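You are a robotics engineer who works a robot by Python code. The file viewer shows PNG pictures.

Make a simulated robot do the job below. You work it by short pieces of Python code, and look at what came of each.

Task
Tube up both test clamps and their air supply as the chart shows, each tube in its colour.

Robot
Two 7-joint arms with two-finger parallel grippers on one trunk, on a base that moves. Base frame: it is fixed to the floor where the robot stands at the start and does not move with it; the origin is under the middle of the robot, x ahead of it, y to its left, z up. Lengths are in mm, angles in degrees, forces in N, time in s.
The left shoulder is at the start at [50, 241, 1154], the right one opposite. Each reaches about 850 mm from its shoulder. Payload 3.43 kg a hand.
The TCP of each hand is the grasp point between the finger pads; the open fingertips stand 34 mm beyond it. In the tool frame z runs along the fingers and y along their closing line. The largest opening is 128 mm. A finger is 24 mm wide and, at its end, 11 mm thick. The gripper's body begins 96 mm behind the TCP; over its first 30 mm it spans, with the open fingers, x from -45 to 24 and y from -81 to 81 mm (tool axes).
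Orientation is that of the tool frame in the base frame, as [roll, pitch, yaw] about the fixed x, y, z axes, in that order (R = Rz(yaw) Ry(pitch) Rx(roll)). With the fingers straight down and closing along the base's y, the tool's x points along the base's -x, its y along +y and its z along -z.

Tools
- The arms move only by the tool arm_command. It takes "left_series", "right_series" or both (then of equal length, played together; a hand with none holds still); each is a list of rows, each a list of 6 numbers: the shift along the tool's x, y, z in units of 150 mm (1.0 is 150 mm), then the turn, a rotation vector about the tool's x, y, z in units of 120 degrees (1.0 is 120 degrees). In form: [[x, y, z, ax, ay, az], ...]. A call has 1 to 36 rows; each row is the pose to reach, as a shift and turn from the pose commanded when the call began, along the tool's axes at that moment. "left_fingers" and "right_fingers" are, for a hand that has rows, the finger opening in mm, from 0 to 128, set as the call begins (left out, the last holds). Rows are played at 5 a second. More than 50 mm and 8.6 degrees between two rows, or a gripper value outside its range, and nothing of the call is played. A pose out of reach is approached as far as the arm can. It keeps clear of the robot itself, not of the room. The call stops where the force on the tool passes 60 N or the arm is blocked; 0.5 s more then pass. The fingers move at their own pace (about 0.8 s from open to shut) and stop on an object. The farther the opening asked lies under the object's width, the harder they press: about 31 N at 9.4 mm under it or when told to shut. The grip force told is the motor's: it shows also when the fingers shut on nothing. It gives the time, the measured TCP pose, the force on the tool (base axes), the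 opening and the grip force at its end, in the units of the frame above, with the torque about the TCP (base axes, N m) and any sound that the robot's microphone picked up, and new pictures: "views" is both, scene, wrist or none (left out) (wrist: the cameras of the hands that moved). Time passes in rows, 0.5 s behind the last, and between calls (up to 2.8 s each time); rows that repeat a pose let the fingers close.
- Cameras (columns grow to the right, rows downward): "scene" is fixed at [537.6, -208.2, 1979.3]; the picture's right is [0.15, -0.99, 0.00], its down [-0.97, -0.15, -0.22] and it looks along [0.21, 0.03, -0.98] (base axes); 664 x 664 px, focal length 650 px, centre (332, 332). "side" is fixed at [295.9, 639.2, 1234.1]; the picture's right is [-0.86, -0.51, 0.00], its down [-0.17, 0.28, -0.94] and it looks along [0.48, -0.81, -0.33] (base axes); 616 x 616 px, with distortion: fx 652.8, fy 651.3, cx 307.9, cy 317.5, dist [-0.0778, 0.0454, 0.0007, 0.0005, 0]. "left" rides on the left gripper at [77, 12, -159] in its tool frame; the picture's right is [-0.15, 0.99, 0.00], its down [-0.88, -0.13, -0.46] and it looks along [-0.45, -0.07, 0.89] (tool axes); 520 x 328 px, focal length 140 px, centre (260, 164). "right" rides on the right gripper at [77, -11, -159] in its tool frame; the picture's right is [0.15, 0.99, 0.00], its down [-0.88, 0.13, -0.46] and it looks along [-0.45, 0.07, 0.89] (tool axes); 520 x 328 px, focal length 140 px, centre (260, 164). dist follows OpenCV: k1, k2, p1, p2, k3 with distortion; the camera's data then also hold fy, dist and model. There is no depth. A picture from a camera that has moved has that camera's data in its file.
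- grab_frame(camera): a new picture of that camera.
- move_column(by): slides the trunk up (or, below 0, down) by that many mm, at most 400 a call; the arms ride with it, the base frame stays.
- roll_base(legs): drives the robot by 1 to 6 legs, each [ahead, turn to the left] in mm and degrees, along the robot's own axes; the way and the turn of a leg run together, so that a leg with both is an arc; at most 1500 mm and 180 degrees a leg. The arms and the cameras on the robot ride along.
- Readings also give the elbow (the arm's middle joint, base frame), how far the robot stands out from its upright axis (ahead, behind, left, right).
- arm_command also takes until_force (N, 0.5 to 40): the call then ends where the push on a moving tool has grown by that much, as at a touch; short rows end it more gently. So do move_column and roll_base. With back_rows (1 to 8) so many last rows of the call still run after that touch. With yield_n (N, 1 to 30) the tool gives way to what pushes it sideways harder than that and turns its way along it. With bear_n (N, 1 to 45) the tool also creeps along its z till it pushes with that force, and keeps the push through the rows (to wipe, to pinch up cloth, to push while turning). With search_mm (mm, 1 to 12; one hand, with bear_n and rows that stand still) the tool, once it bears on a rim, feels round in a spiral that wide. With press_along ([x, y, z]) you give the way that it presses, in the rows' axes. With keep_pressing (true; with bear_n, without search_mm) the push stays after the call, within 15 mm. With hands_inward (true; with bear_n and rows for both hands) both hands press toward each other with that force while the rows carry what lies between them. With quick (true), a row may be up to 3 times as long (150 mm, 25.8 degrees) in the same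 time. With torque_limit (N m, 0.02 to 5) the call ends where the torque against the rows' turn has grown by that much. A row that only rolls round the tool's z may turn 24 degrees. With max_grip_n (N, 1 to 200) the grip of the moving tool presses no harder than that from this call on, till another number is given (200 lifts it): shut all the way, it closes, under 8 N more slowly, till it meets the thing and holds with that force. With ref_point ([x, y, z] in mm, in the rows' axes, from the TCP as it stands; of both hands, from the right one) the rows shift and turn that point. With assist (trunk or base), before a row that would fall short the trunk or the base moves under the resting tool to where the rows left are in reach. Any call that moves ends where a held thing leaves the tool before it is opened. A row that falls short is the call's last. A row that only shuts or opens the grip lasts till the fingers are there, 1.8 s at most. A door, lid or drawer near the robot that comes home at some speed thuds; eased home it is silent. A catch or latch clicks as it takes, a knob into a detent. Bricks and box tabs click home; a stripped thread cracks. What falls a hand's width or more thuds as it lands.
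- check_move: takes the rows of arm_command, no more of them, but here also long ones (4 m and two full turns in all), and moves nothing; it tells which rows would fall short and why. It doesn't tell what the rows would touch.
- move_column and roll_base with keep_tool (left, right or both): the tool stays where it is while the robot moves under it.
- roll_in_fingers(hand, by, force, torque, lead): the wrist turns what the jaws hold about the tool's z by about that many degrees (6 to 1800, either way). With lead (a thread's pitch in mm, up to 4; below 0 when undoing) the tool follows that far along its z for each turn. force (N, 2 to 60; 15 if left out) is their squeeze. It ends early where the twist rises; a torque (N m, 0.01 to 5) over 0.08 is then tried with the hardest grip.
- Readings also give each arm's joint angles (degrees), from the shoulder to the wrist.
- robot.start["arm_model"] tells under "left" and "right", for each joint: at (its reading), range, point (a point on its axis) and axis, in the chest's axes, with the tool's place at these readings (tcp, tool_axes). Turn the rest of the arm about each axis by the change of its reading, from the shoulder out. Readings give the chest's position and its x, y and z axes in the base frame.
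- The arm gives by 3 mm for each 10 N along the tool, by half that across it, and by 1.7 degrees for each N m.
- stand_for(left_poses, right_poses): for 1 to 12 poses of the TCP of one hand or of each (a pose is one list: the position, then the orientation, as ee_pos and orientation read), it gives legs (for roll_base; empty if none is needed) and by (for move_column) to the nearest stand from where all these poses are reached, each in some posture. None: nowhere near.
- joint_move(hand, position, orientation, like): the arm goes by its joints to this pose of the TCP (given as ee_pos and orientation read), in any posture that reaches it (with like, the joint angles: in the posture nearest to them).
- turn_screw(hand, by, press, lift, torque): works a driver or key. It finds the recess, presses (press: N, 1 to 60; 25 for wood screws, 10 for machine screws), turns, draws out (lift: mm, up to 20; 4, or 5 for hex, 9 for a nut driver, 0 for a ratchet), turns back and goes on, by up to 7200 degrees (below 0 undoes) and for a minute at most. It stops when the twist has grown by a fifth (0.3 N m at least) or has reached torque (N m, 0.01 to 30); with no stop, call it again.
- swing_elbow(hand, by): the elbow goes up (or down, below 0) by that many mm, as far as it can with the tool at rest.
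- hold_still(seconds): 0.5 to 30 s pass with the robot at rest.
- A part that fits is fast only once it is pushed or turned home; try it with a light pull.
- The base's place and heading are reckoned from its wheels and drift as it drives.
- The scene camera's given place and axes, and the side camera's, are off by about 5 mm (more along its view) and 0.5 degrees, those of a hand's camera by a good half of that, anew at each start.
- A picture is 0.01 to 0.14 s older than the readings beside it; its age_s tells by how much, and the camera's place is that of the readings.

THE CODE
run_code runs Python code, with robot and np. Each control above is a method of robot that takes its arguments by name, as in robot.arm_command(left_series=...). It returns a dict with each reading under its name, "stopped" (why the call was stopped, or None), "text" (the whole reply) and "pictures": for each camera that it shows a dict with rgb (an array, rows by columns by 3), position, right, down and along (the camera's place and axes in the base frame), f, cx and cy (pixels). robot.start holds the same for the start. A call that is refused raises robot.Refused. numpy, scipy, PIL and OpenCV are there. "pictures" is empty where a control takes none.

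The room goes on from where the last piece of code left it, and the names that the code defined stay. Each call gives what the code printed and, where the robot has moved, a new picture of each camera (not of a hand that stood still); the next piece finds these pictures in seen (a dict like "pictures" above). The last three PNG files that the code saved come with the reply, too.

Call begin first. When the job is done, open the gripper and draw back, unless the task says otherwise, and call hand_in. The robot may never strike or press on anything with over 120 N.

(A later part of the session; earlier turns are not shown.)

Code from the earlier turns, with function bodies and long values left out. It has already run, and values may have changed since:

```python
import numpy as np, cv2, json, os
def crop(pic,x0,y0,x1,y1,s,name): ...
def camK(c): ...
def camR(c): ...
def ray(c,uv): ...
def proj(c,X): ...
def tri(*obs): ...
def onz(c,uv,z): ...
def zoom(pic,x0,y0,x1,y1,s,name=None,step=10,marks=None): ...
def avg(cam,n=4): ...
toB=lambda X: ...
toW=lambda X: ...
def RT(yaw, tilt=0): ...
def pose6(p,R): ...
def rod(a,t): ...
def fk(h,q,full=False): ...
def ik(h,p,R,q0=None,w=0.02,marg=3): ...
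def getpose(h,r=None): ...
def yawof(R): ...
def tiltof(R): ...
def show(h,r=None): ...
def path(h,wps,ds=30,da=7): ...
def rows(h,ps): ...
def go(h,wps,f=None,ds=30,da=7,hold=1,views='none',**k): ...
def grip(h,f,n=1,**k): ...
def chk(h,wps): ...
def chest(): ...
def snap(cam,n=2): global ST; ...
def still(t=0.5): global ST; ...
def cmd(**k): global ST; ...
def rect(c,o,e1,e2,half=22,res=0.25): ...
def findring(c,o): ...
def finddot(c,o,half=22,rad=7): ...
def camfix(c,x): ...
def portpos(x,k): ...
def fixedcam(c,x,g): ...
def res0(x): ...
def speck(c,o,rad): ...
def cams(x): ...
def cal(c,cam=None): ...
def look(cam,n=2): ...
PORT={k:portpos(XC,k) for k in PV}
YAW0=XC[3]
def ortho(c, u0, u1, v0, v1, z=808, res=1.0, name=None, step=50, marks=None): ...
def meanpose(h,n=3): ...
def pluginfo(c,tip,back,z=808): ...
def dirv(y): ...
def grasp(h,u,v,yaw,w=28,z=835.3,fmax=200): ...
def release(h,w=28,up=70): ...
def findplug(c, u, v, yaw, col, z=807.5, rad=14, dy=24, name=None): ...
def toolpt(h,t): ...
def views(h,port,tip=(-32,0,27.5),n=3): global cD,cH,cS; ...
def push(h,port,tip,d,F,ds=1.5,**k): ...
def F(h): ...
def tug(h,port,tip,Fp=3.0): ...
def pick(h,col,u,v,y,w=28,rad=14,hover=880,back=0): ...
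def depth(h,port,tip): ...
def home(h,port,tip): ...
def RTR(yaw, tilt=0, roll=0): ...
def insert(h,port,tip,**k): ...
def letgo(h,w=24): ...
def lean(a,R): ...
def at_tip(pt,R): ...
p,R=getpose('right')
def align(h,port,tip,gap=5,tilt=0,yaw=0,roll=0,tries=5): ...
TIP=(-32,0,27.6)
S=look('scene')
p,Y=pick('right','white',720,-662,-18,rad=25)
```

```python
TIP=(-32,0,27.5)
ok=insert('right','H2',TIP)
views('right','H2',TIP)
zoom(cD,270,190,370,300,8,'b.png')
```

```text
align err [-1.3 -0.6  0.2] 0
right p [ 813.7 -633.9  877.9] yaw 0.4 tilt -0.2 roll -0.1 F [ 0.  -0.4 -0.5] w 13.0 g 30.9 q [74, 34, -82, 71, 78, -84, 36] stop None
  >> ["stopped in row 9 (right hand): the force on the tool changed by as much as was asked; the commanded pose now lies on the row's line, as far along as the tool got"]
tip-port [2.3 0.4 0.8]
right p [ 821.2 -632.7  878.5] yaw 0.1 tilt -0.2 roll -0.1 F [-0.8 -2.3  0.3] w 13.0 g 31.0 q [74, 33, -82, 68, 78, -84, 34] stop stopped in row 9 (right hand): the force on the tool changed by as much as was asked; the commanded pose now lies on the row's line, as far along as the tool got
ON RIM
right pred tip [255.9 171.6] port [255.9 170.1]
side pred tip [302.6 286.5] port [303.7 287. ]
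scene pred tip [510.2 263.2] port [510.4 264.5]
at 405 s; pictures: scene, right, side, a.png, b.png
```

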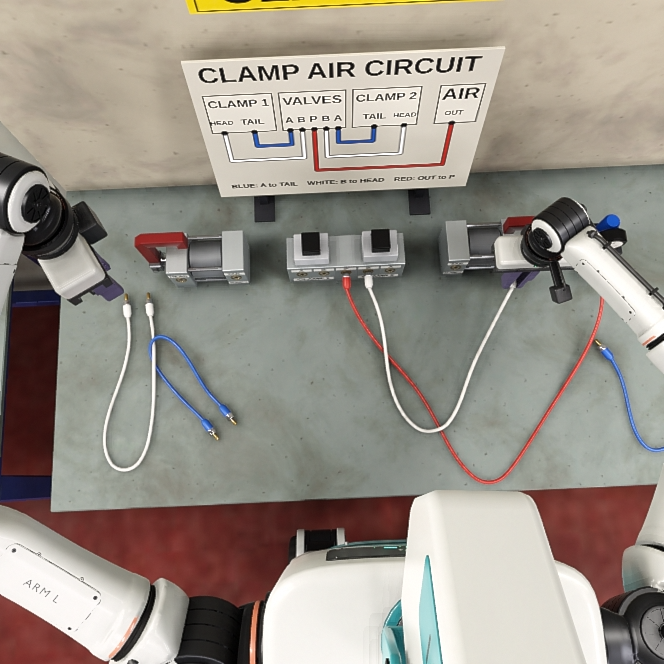

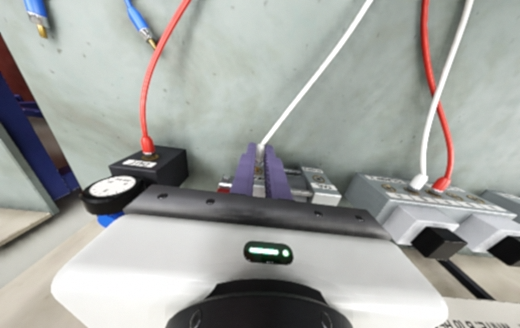

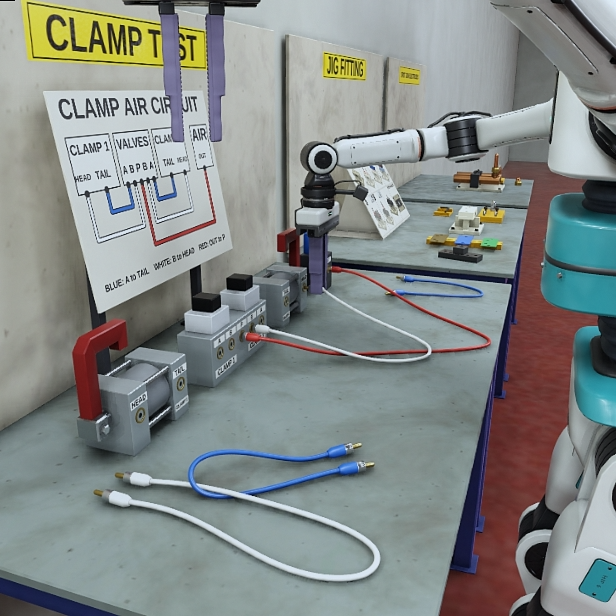

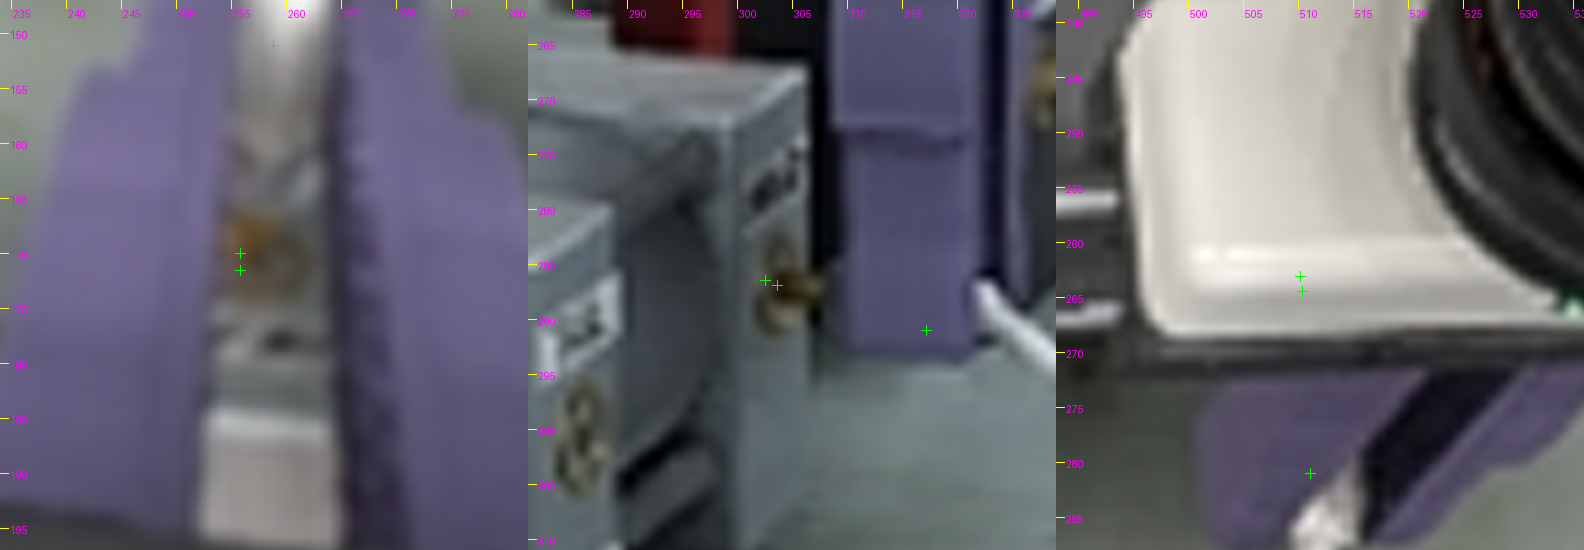

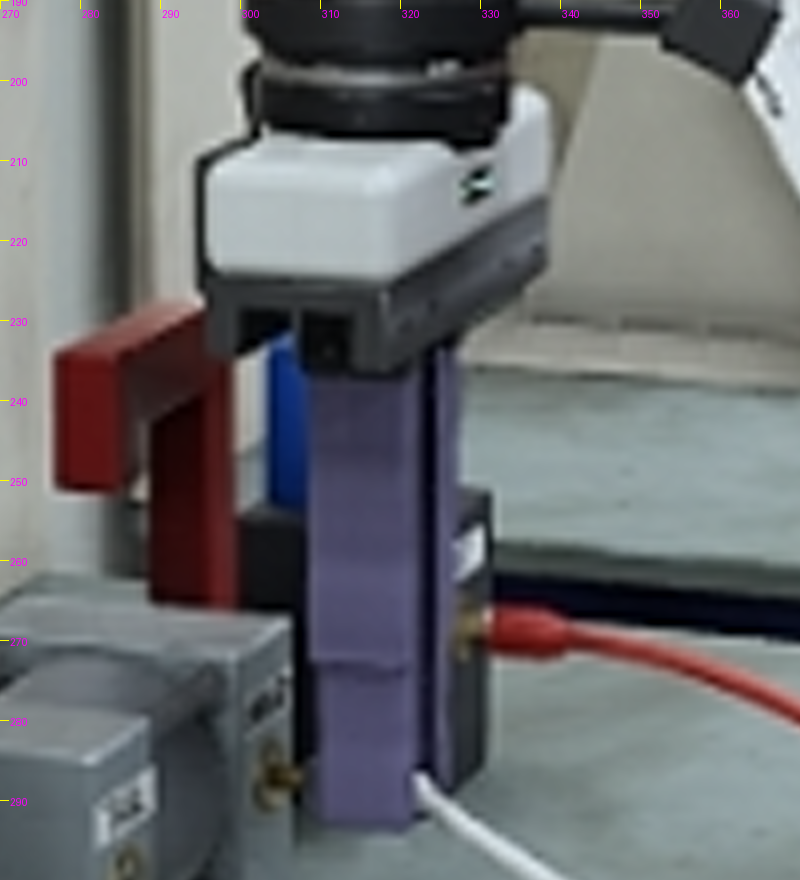

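```python
def search(h,port,tip,mm=3,Fn=16):
    R=getpose(h)[1];d=R.T@dirv(YAW0)
    r=cmd(**{h+'_series':[[0]*6]*5},bear_n=Fn,search_mm=mm,press_along=[float(x) for x in d],views='none')
    print('tip-port',(toolpt(h,tip)-PORT[port]).round(1));show(h)
search('right','H2',TIP)
views('right','H2',TIP)
```

```text
>> ['the right tool went since the first touch: [9.3, 0.9, 2.2]', 'stopped in row 5 (right hand): it sank and bears again, or is held from two sides; the commanded pose is now the measured one']
tip-port [11.2  0.4 -0.2]
right p [ 833.  -633.5  880.4] yaw 1.0 tilt -5.8 roll 0.6 F [-3.8 -1.2  0.9] w 13.0 g 31.2 q [75, 27, -81, 54, 81, -89, 26] stop stopped in row 5 (right hand): it sank and bears again, or is held from two sides; the commanded pose is now the measured one
right pred tip [256.5 171.7] port [257.3 165.2]
side pred tip [298.5 286.6] port [303.7 287. ]
scene pred tip [509.6 258.7] port [510.4 264.5]
at 409 s; pictures: scene, right, side, a.png
```

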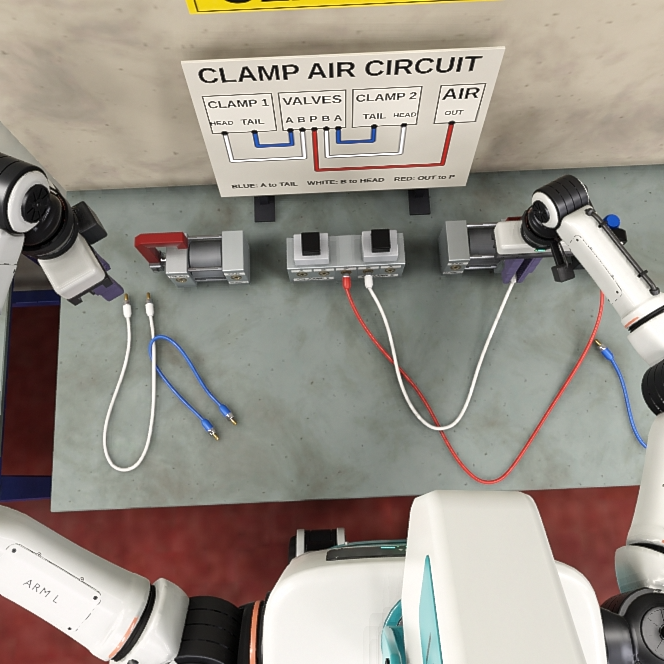

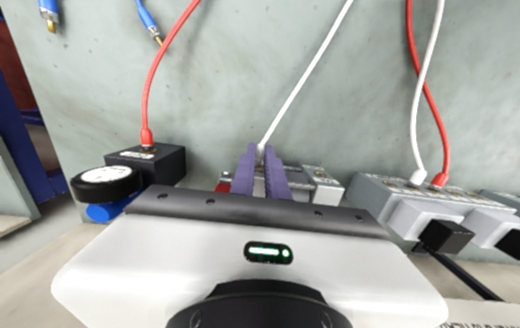

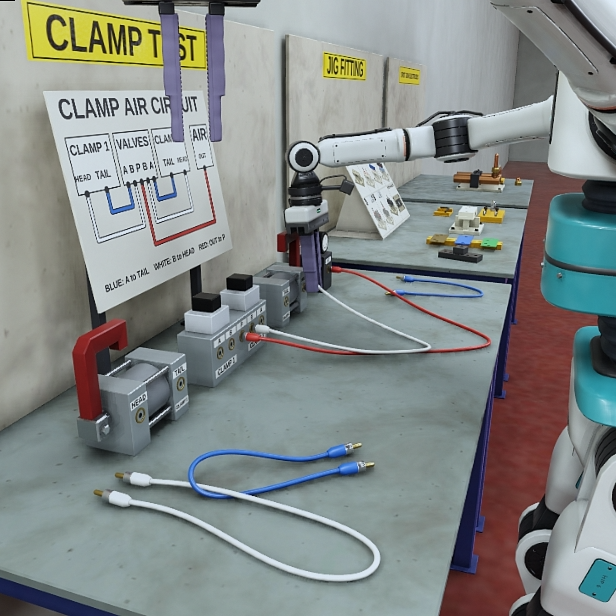

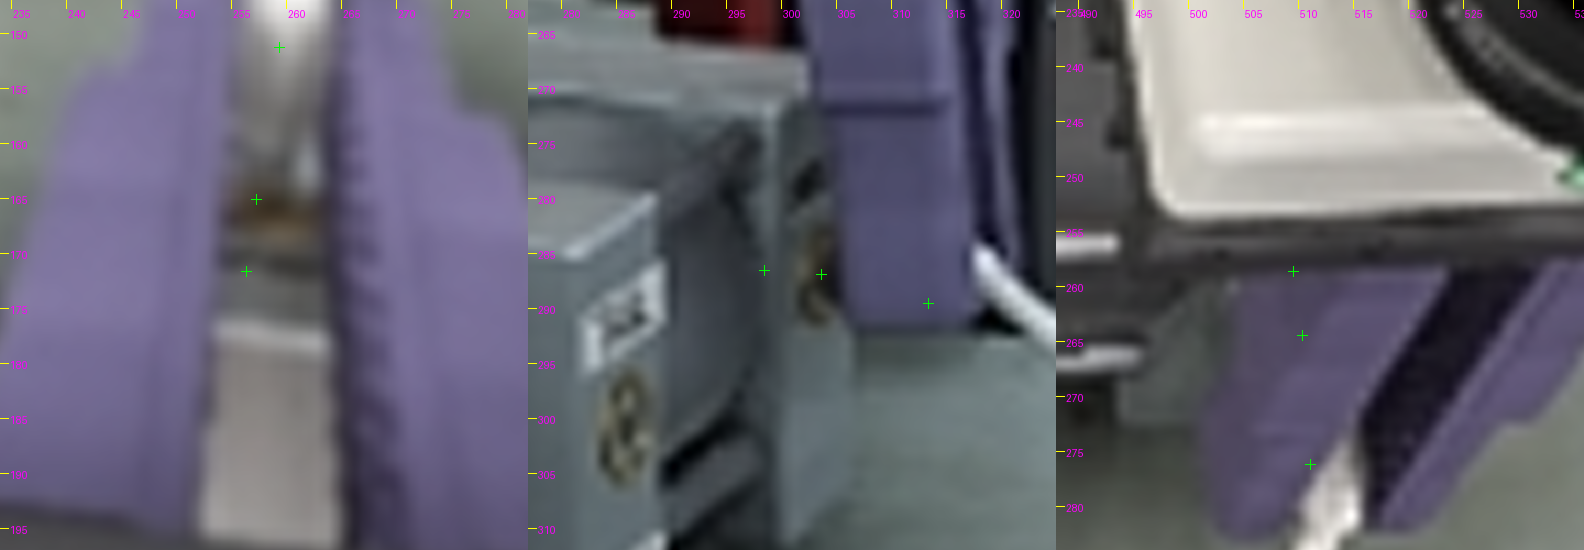

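```python
p,R=getpose('right');piv=np.array([-20,0,27.5]);Pm=p+R@piv;R1=RT(YAW0)
go('right',(Pm-R1@piv-[1,0,0],R1),da=1,hold=3,until_force=10);show('right');print((toolpt('right',TIP)-PORT['H2']).round(1))
ok=home('right','H2',TIP)
views('right','H2',TIP)
```

```text
right p [ 829.9 -633.4  877.2] yaw 0.3 tilt -0.0 roll -0.1 F [ 0.6 -2.  -0.7] w 13.0 g 31.3 q [74, 32, -81, 66, 77, -84, 33] stop None
[11.  -0.2 -0.3]
  >> ['heard: snap']
tip-port [12.9  0.4 -0.3]
right p [ 832.3 -632.9  877.9] yaw 0.5 tilt -1.1 roll 0.0 F [-11.3  -0.7   0.9] w 13.0 g 31.3 q [74, 30, -81, 62, 78, -85, 31] stop None
snap True
  depth 13.0 [-4.8 -1.2  0.1]
  depth 12.9 [-4.1 -1.1 -0.5]
  depth 13.0 [-0.7 -2.7 -1.1]
  depth 12.8 [ 3.  -1.4 -2.1]
  depth 13.6 [ 3.7 -0.  -1.8]
holds True
right pred tip [256.3 172.1] port [257.5 164.3]
side pred tip [297.5 286. ] port [303.7 287. ]
scene pred tip [509.7 257.3] port [510.4 264.5]
at 418 s; pictures: scene, right, side, a.png
```

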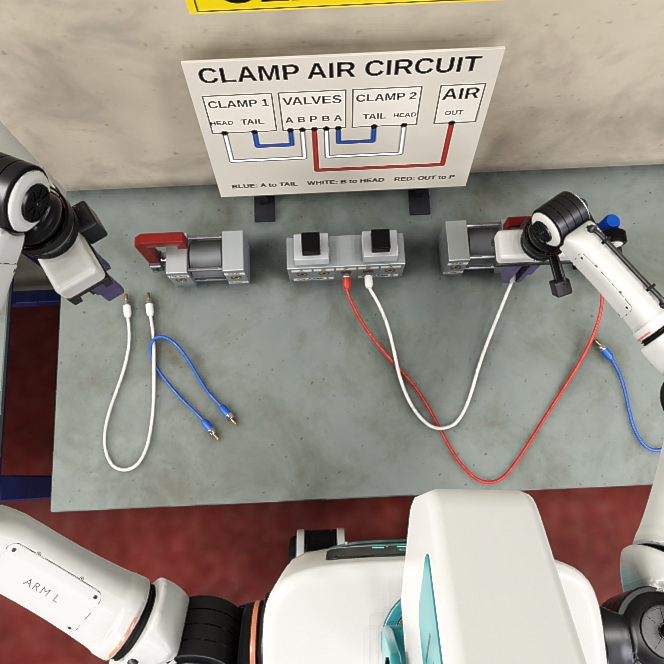

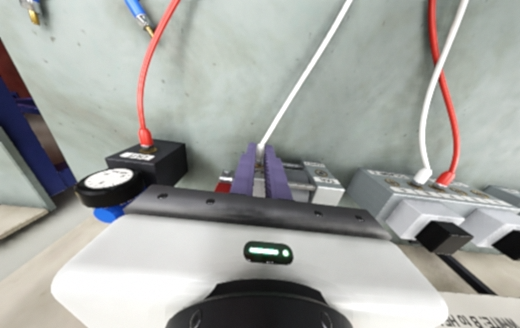

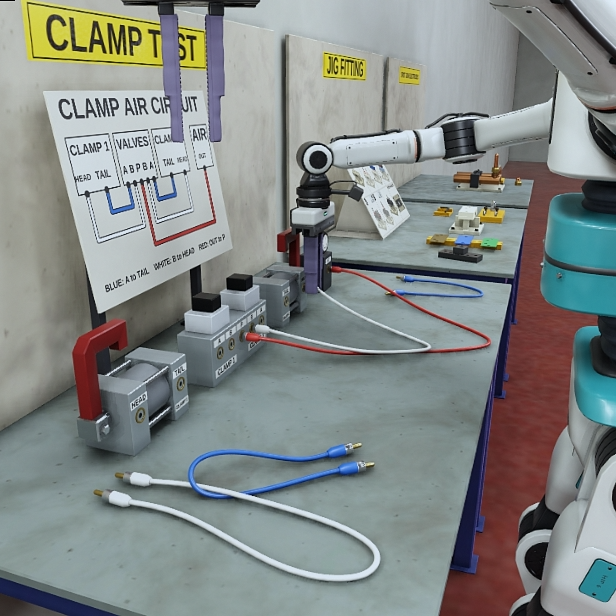

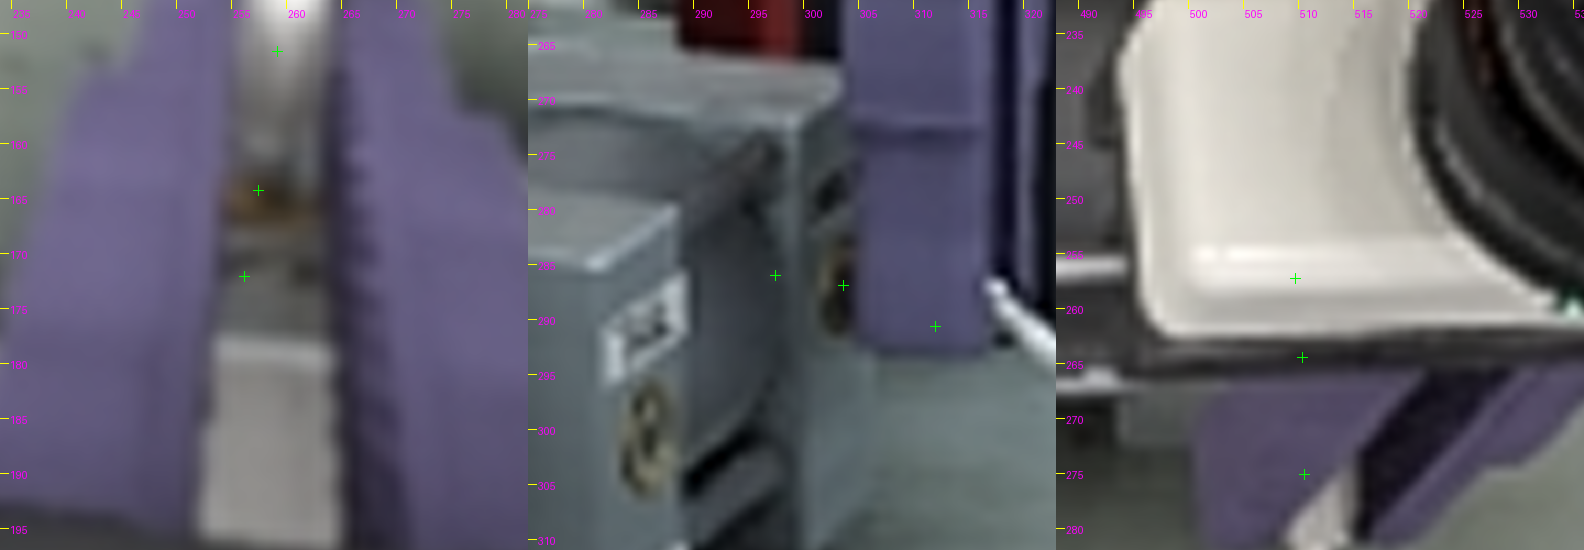

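```python
letgo('right')
go('right',[([680,-780,970],RT(20)),([515,-878,900],RT(80))],f=32,hold=2);show('right')
c=look('right');ortho(c,440,760,-1000,-720,803.5,0.4,'a.png',step=20,marks=[getpose('right')[0]])
```

```text
right p [ 514.7 -877.1  902.8] yaw 80.1 tilt 0.1 roll -0.1 F [ 1.   0.2 -0.2] w 31.9 g 0.0 q [62, 107, -85, 122, 86, -68, -65] stop None
at 425 s; pictures: scene, right, side, a.png
```

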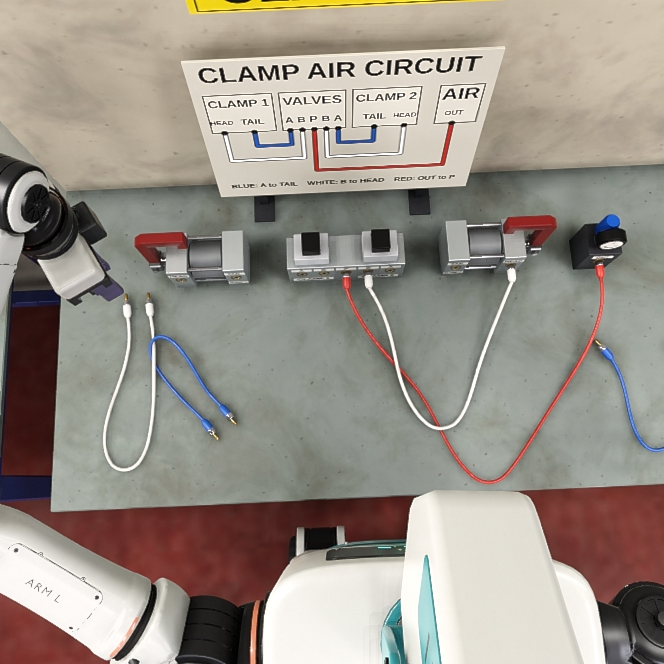

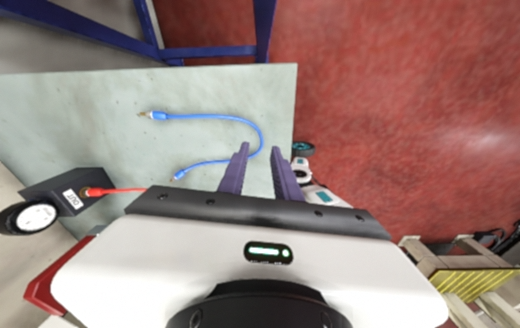

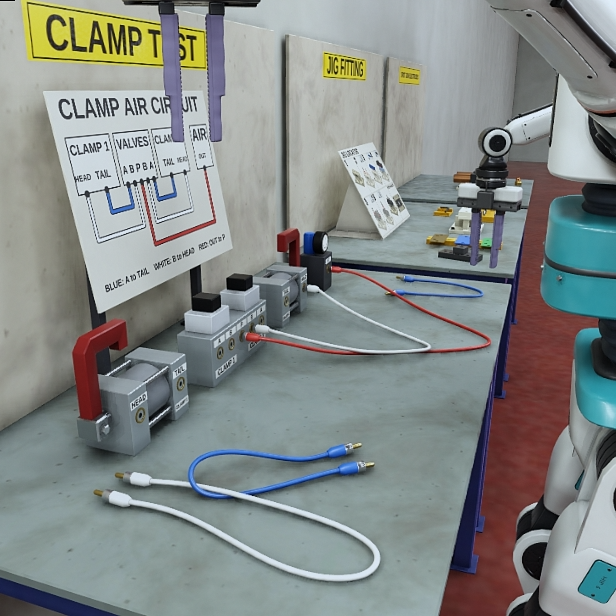

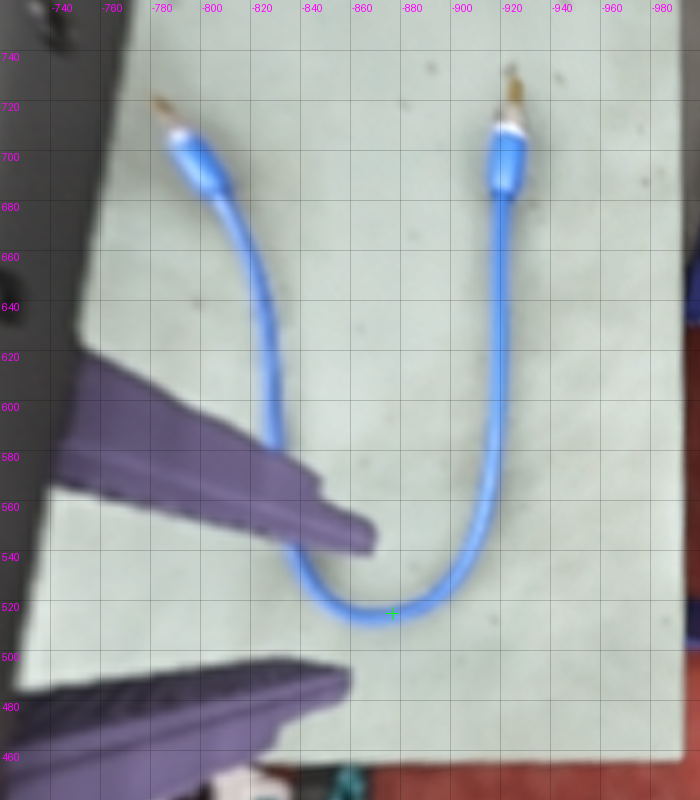

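```python
grasp('right',514,-870,90,w=28,z=835,fmax=14)
go('right',[([498,-872,850],RT(90)),([510,-865,950],RT(90)),([570,-850,1060],RT(90)),([600,-840,1140],RT(90))],ds=12,hold=2);show('right')
go('right',[([700,-650,1140],RT(90)),([790,-490,1130],RT(90)),([800,-485,1085],RT(90))],ds=12,hold=2);show('right');still(4)
```

```text
right p [ 512.8 -869.9  836.6] yaw 90.3 tilt -0.5 roll -0.3 F [ 0.6  0.6 -0.9] w 28.0 g 0.1 q [56, 101, -91, 119, 77, -57, -69] stop None
right p [ 513.7 -868.   835.8] yaw 90.3 tilt -0.5 roll -0.3 F [ 0.1 -0.5  0. ] w 5.6 g 15.1 q [56, 101, -91, 119, 77, -57, -69] stop None
right p [ 600.1 -843.2 1140. ] yaw 89.8 tilt 0.0 roll 0.2 F [-0.5 -0.2 -0.1] w 5.5 g 15.4 q [103, 85, -75, 108, 100, -116, -65] stop None
right p [ 799.1 -484.7 1086.2] yaw 89.8 tilt 0.0 roll 0.2 F [ 0.3 -0.2 -0.1] w 5.5 g 15.4 q [101, 18, -90, 69, 99, -97, -38] stop None
at 452 s; pictures: scene, right, side
```

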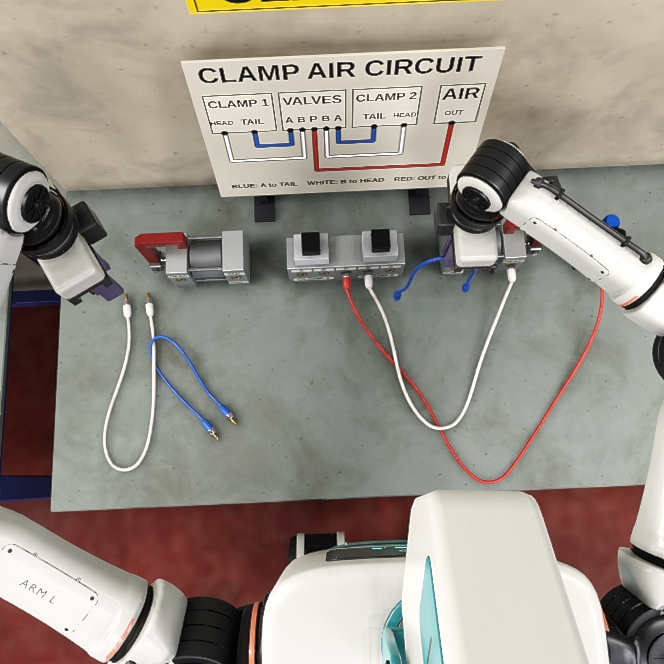

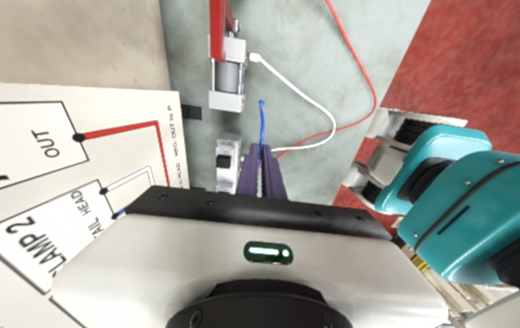

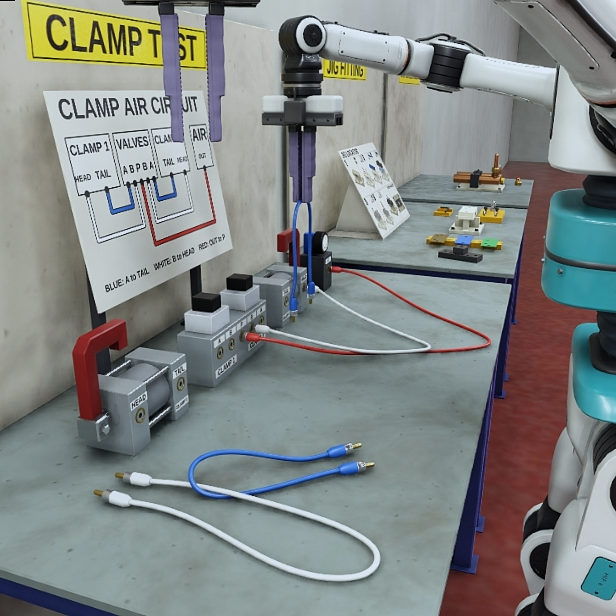

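```python
wp=[([805,-505,1052],RT(90))]
for a in (12,25,40,55,70):
    wp.append(([808-212*np.sin(np.radians(a)),-505,832+214*np.cos(np.radians(a))],RT(90)))
wp+=[([605,-500,870],RT(90))]
go('right',wp,ds=8,hold=2);show('right')
c=look('right');ortho(c,520,880,-700,-320,805,0.5,'a.png',step=20,marks=[getpose('right')[0]])
```

```text
right p [ 605.4 -499.3  869.5] yaw 90.4 tilt 0.1 roll -0.1 F [ 0.6  0.5 -0.2] w 5.5 g 14.9 q [83, 34, -105, 119, 75, -76, -3] stop None
at 462 s; pictures: scene, right, side, a.png
```

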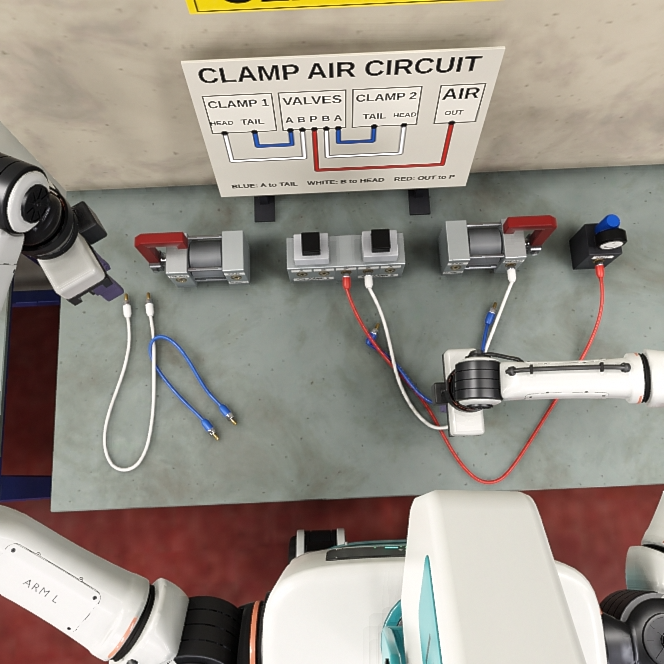

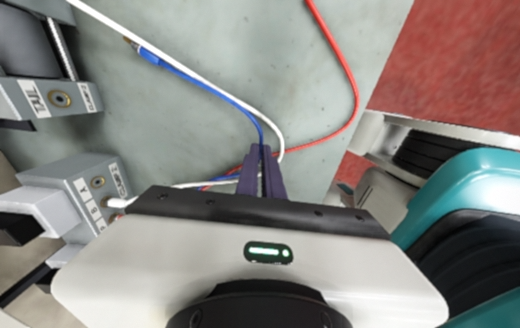

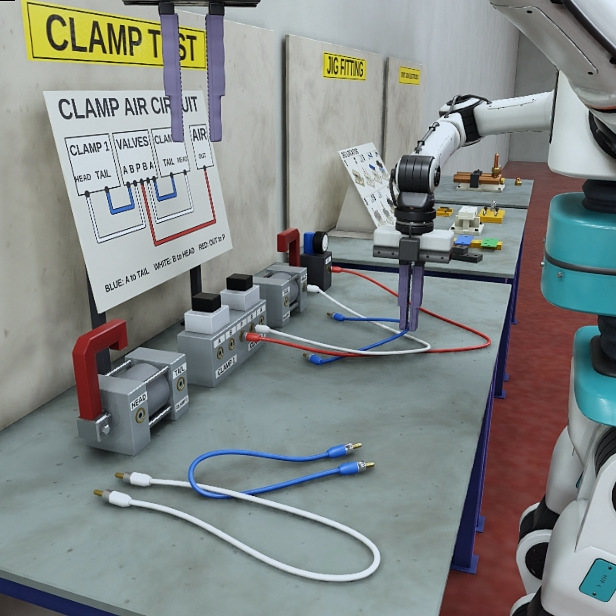

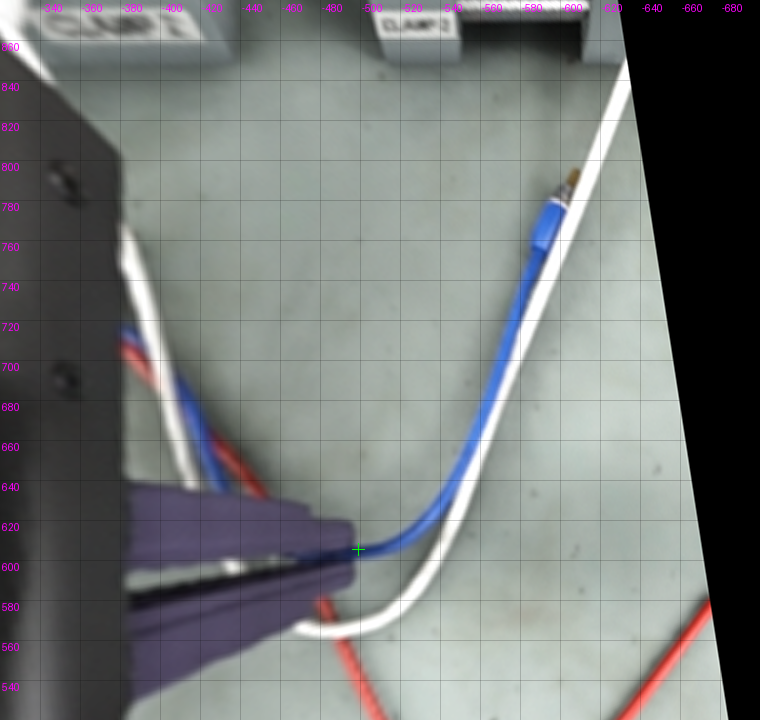

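```python
go('right',[([615,-540,885],RT(80)),([640,-590,890],RT(75))],ds=6,da=2,hold=2);show('right')
S=look('scene');ortho(S,520,880,-760,-320,805,0.5,'a.png',step=20,marks=[getpose('right')[0]]);zoom(look('side'),230,270,450,380,6,'b.png')
```

```text
right p [ 638.4 -590.2  890.9] yaw 75.1 tilt -0.2 roll 0.2 F [ 0.5 -0.3  0. ] w 5.5 g 15.0 q [86, 50, -104, 118, 80, -77, -5] stop None
at 466 s; pictures: scene, right, side, a.png, b.png
```

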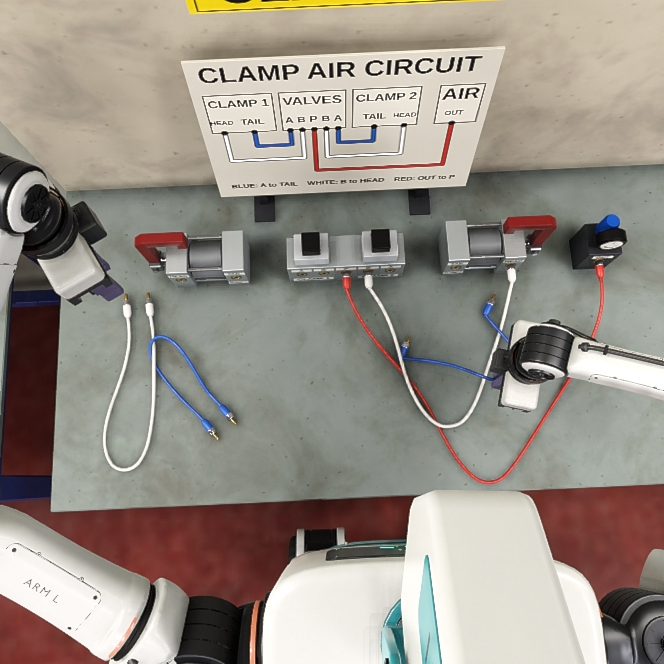

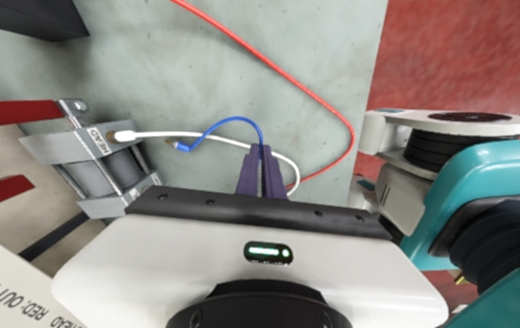

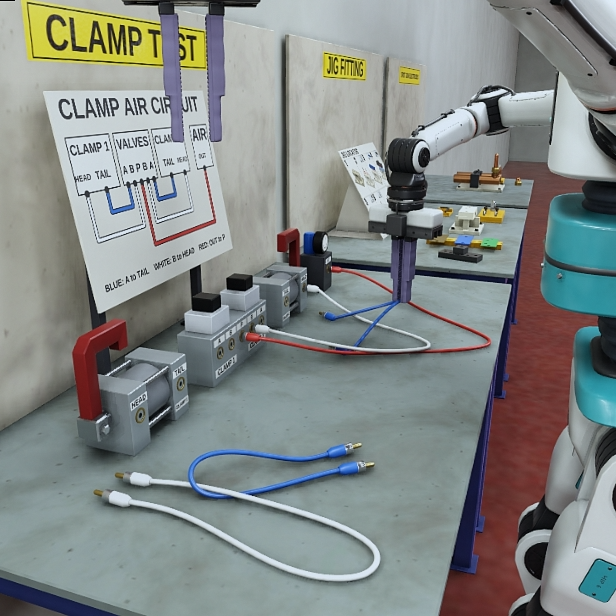

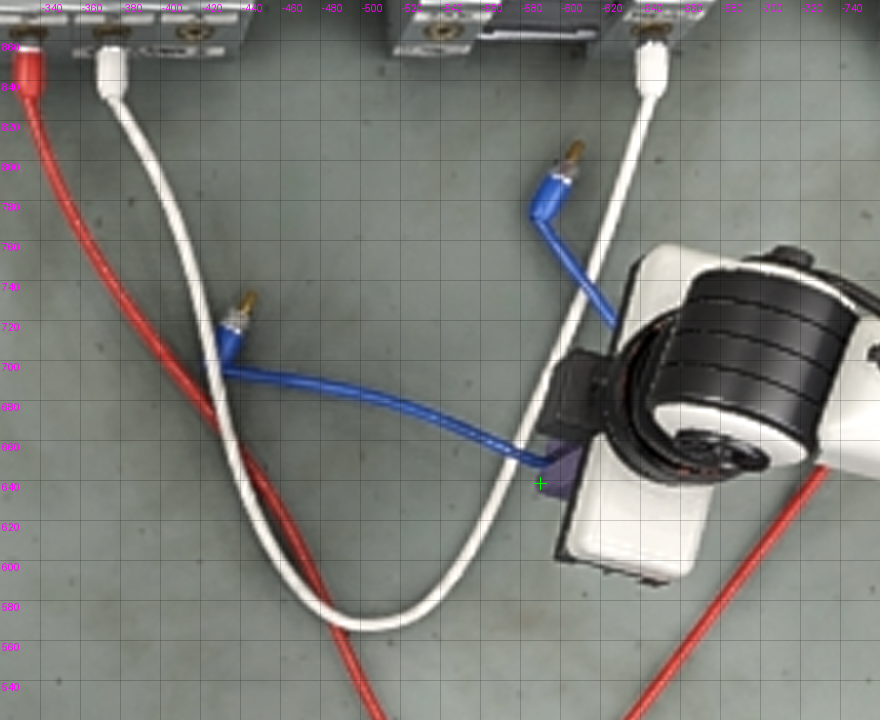

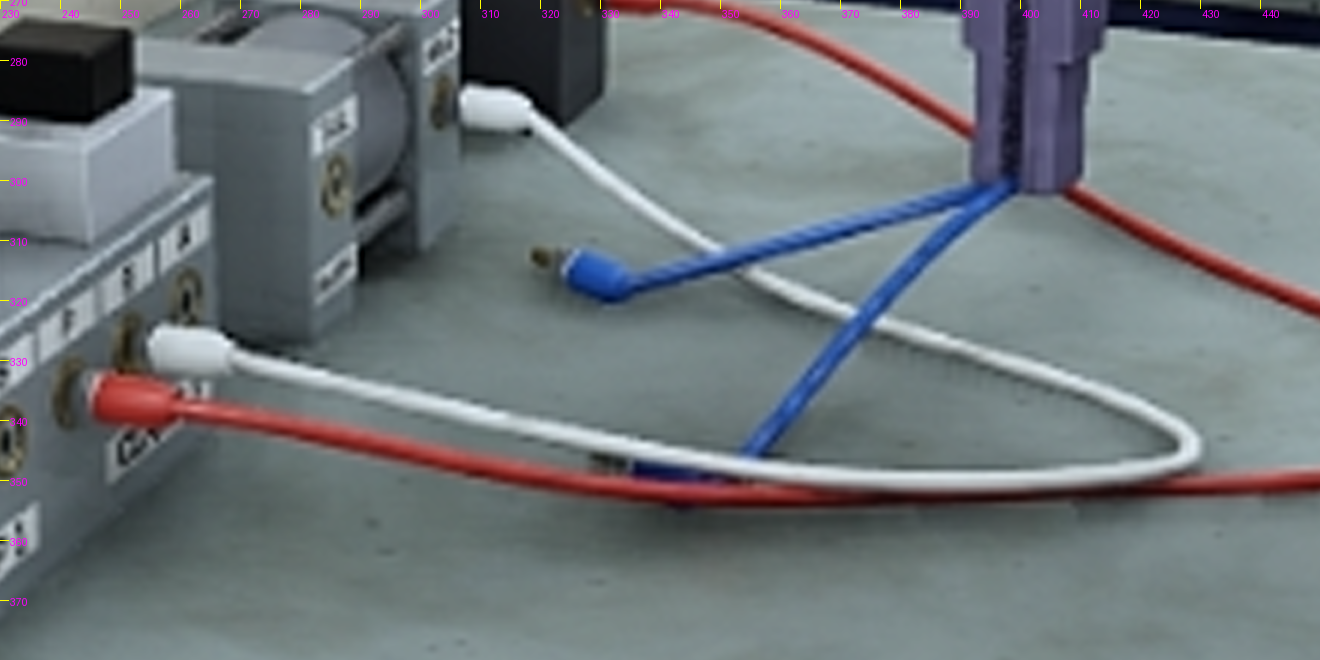

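```python
go('right',[([665,-630,890],RT(80)),([640,-600,865],RT(90)),([632,-595,846],RT(90))],ds=6,da=2,hold=2);show('right')
grip('right',24,n=4)
go('right',[([632,-595,920],RT(90)),([620,-850,1000],RT(0))],hold=2)
S=look('scene');ortho(S,520,880,-760,-320,807,0.5,'a.png',step=20);zoom(look('side'),230,270,450,380,6,'b.png')
```

```text
right p [ 631.2 -596.4  846.1] yaw 89.8 tilt -0.0 roll -0.0 F [-0.3 -0.1 -0.9] w 5.6 g 15.1 q [81, 49, -107, 116, 73, -71, -19] stop None
at 476 s; pictures: scene, right, side, a.png, b.png
```

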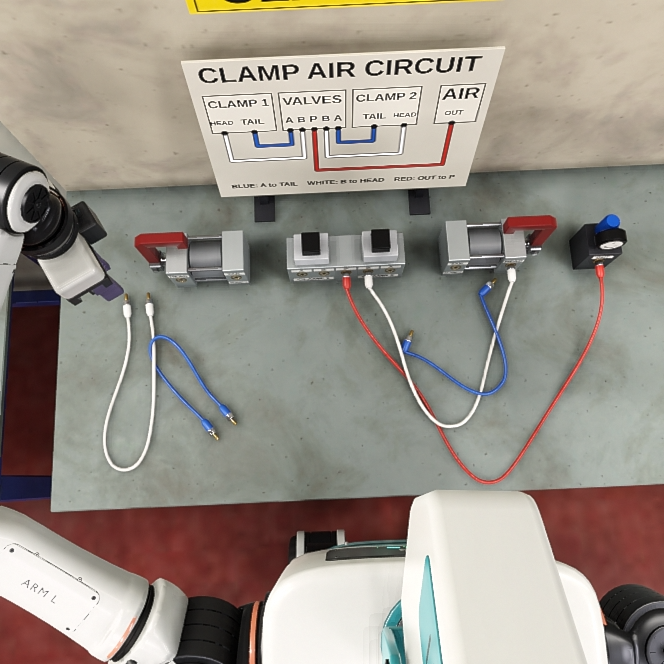

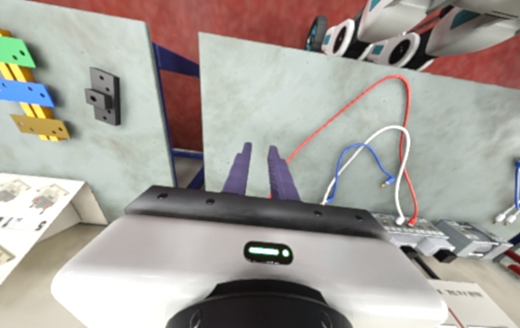

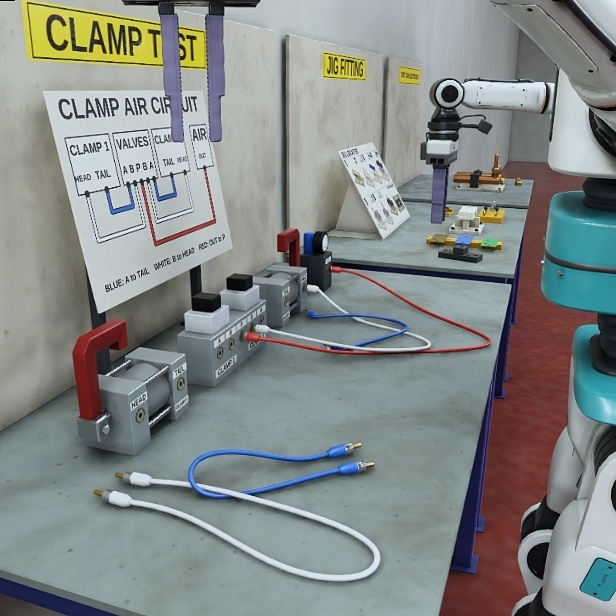

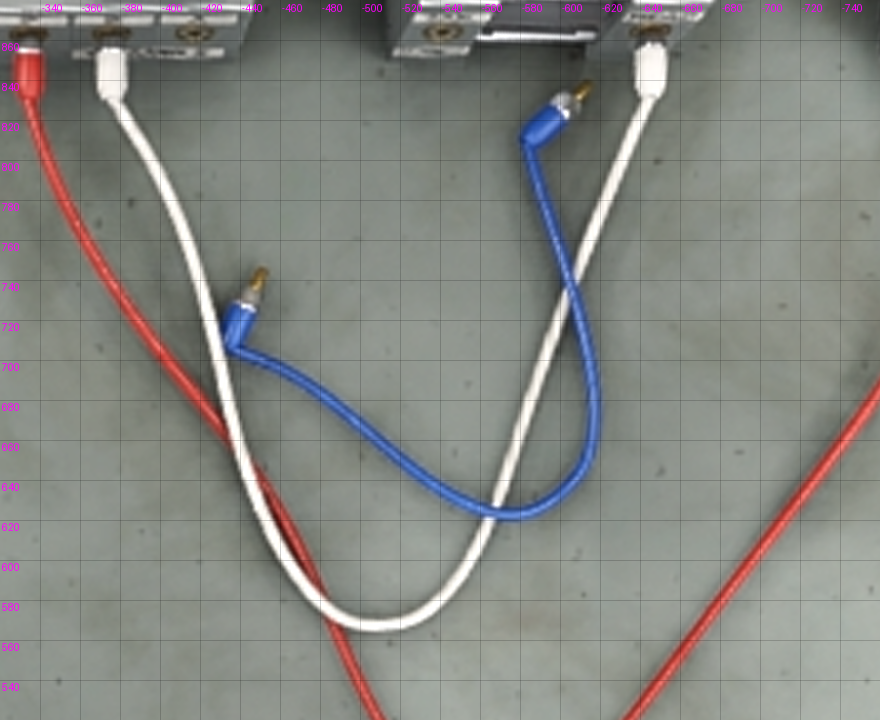

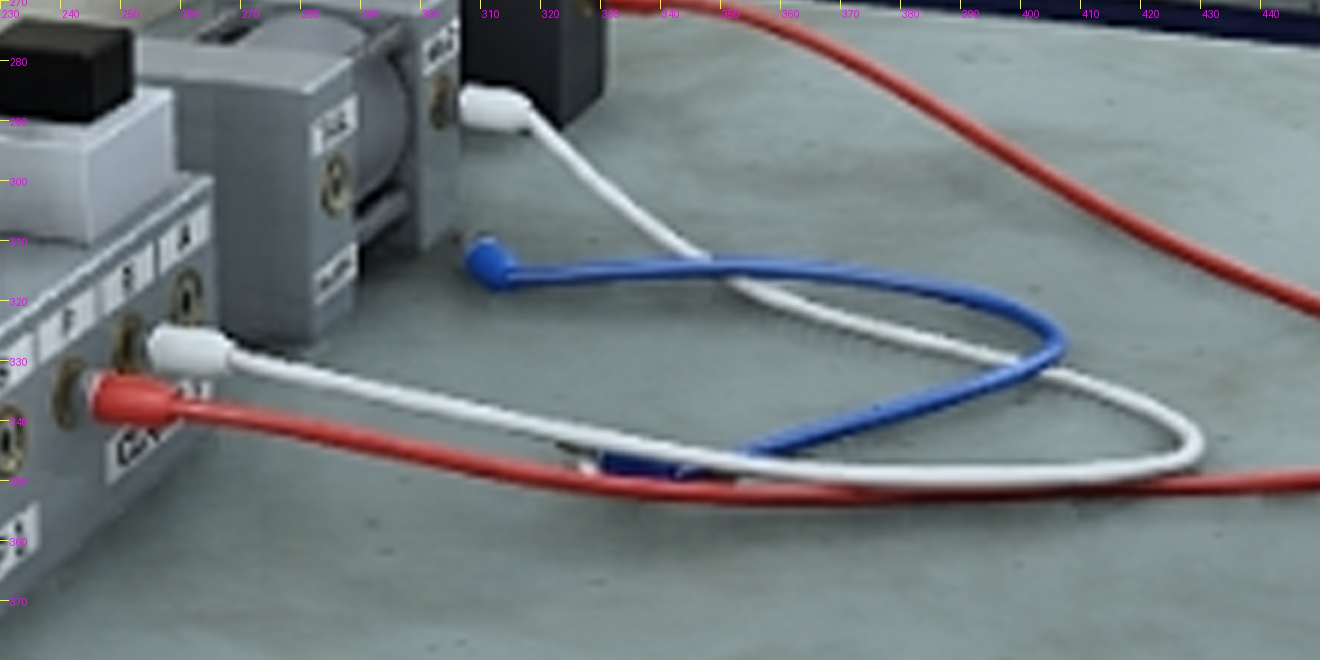

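```python
U,Vv,Y=findplug(S,717,-440,-22,'blue',name='b.png')
go('right',[([680,-600,960],RT(-10)),(np.array([U,Vv,885])+dirv(Y)*20,RT(Y))],f=26,hold=2);show('right')
c=look('right');U2,V2,Y2=findplug(c,U,Vv,Y,'blue',rad=5,dy=8,name='c.png')
```

```text
plug 717.0 -438.5 yaw -24 score 1897
right p [ 736.3 -447.2  887.9] yaw -24.2 tilt -0.3 roll -0.3 F [-0.5 -0.4  0.7] w 26.7 g 0.0 q [84, 18, -100, 84, 86, -78, 91] stop None
plug 717.0 -440.0 yaw -23 score 1748
at 480 s; pictures: scene, right, side, b.png, c.png
```

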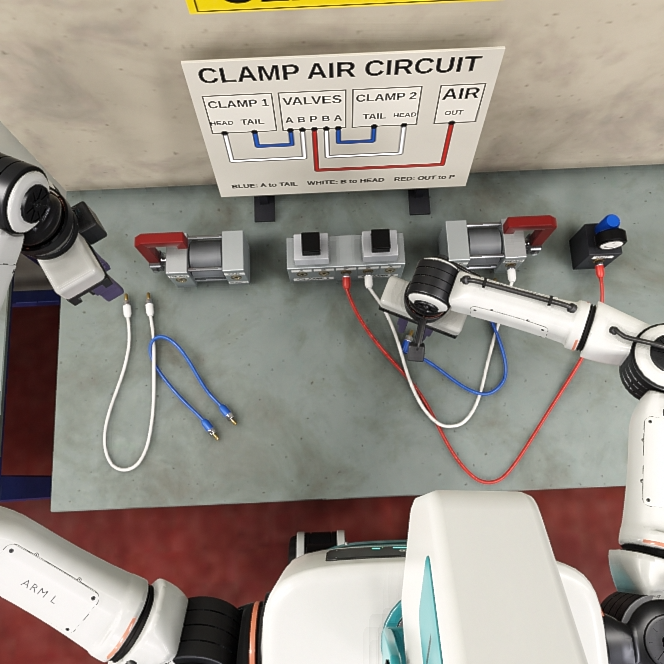

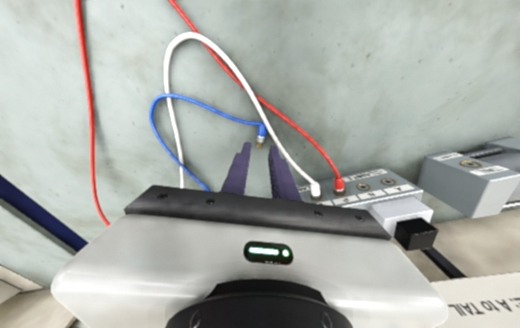

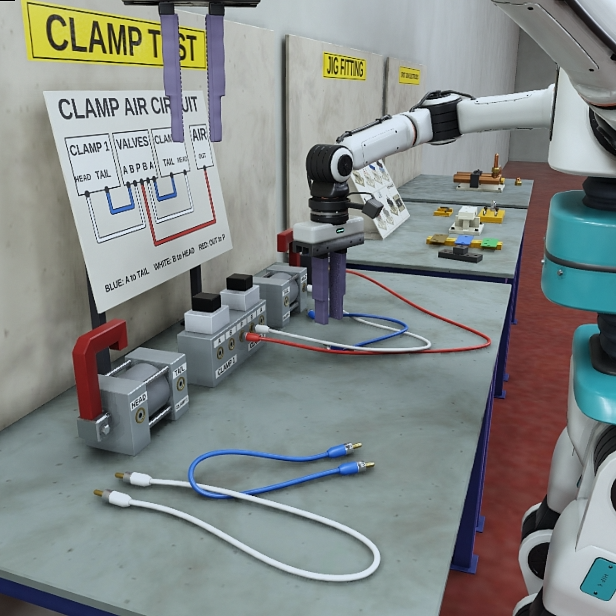

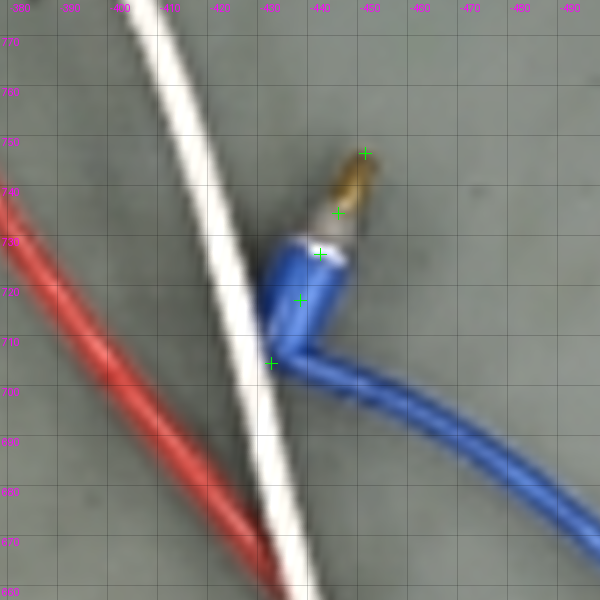

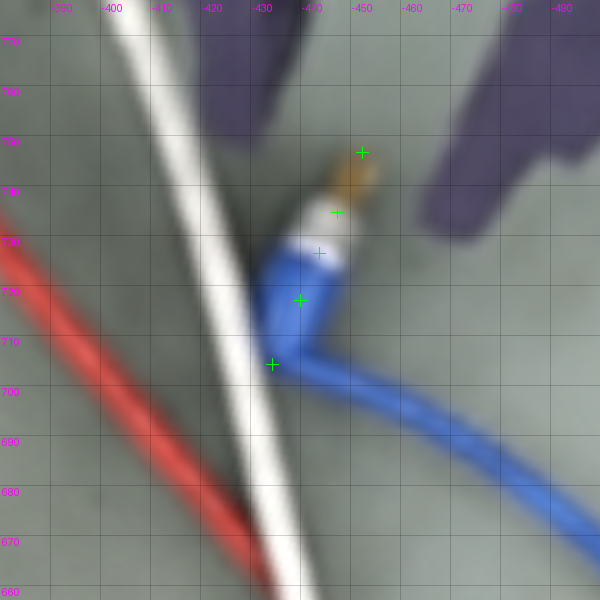

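```python
Y=-23.5;P0=np.array([717,-439.3,0]);R=RT(Y)
go('right',(P0+dirv(Y)*33+[0,0,860],R),f=24,ds=10,hold=2)
go('right',(P0+dirv(Y)*33+[0,0,836.5],R),ds=4,hold=1,until_force=3);show('right')
go('right',(P0+dirv(Y)*2.5+[0,0,835.5],R),ds=3,hold=2,until_force=4);show('right')
c=look('right');zoom(c,225,110,295,190,11,'a.png',step=5)
```

```text
right p [ 746.2 -451.1  836. ] yaw -23.4 tilt 0.2 roll 0.2 F [ 0.2  0.8 -0.6] w 24.2 g 0.0 q [79, 16, -103, 78, 83, -72, 88] stop None
right p [ 719.8 -442.   834.9] yaw -23.7 tilt 0.1 roll -0.3 F [-0.2 -0.1  0. ] w 24.2 g 0.0 q [79, 17, -103, 84, 81, -73, 93] stop None
at 486 s; pictures: scene, right, side, a.png
```

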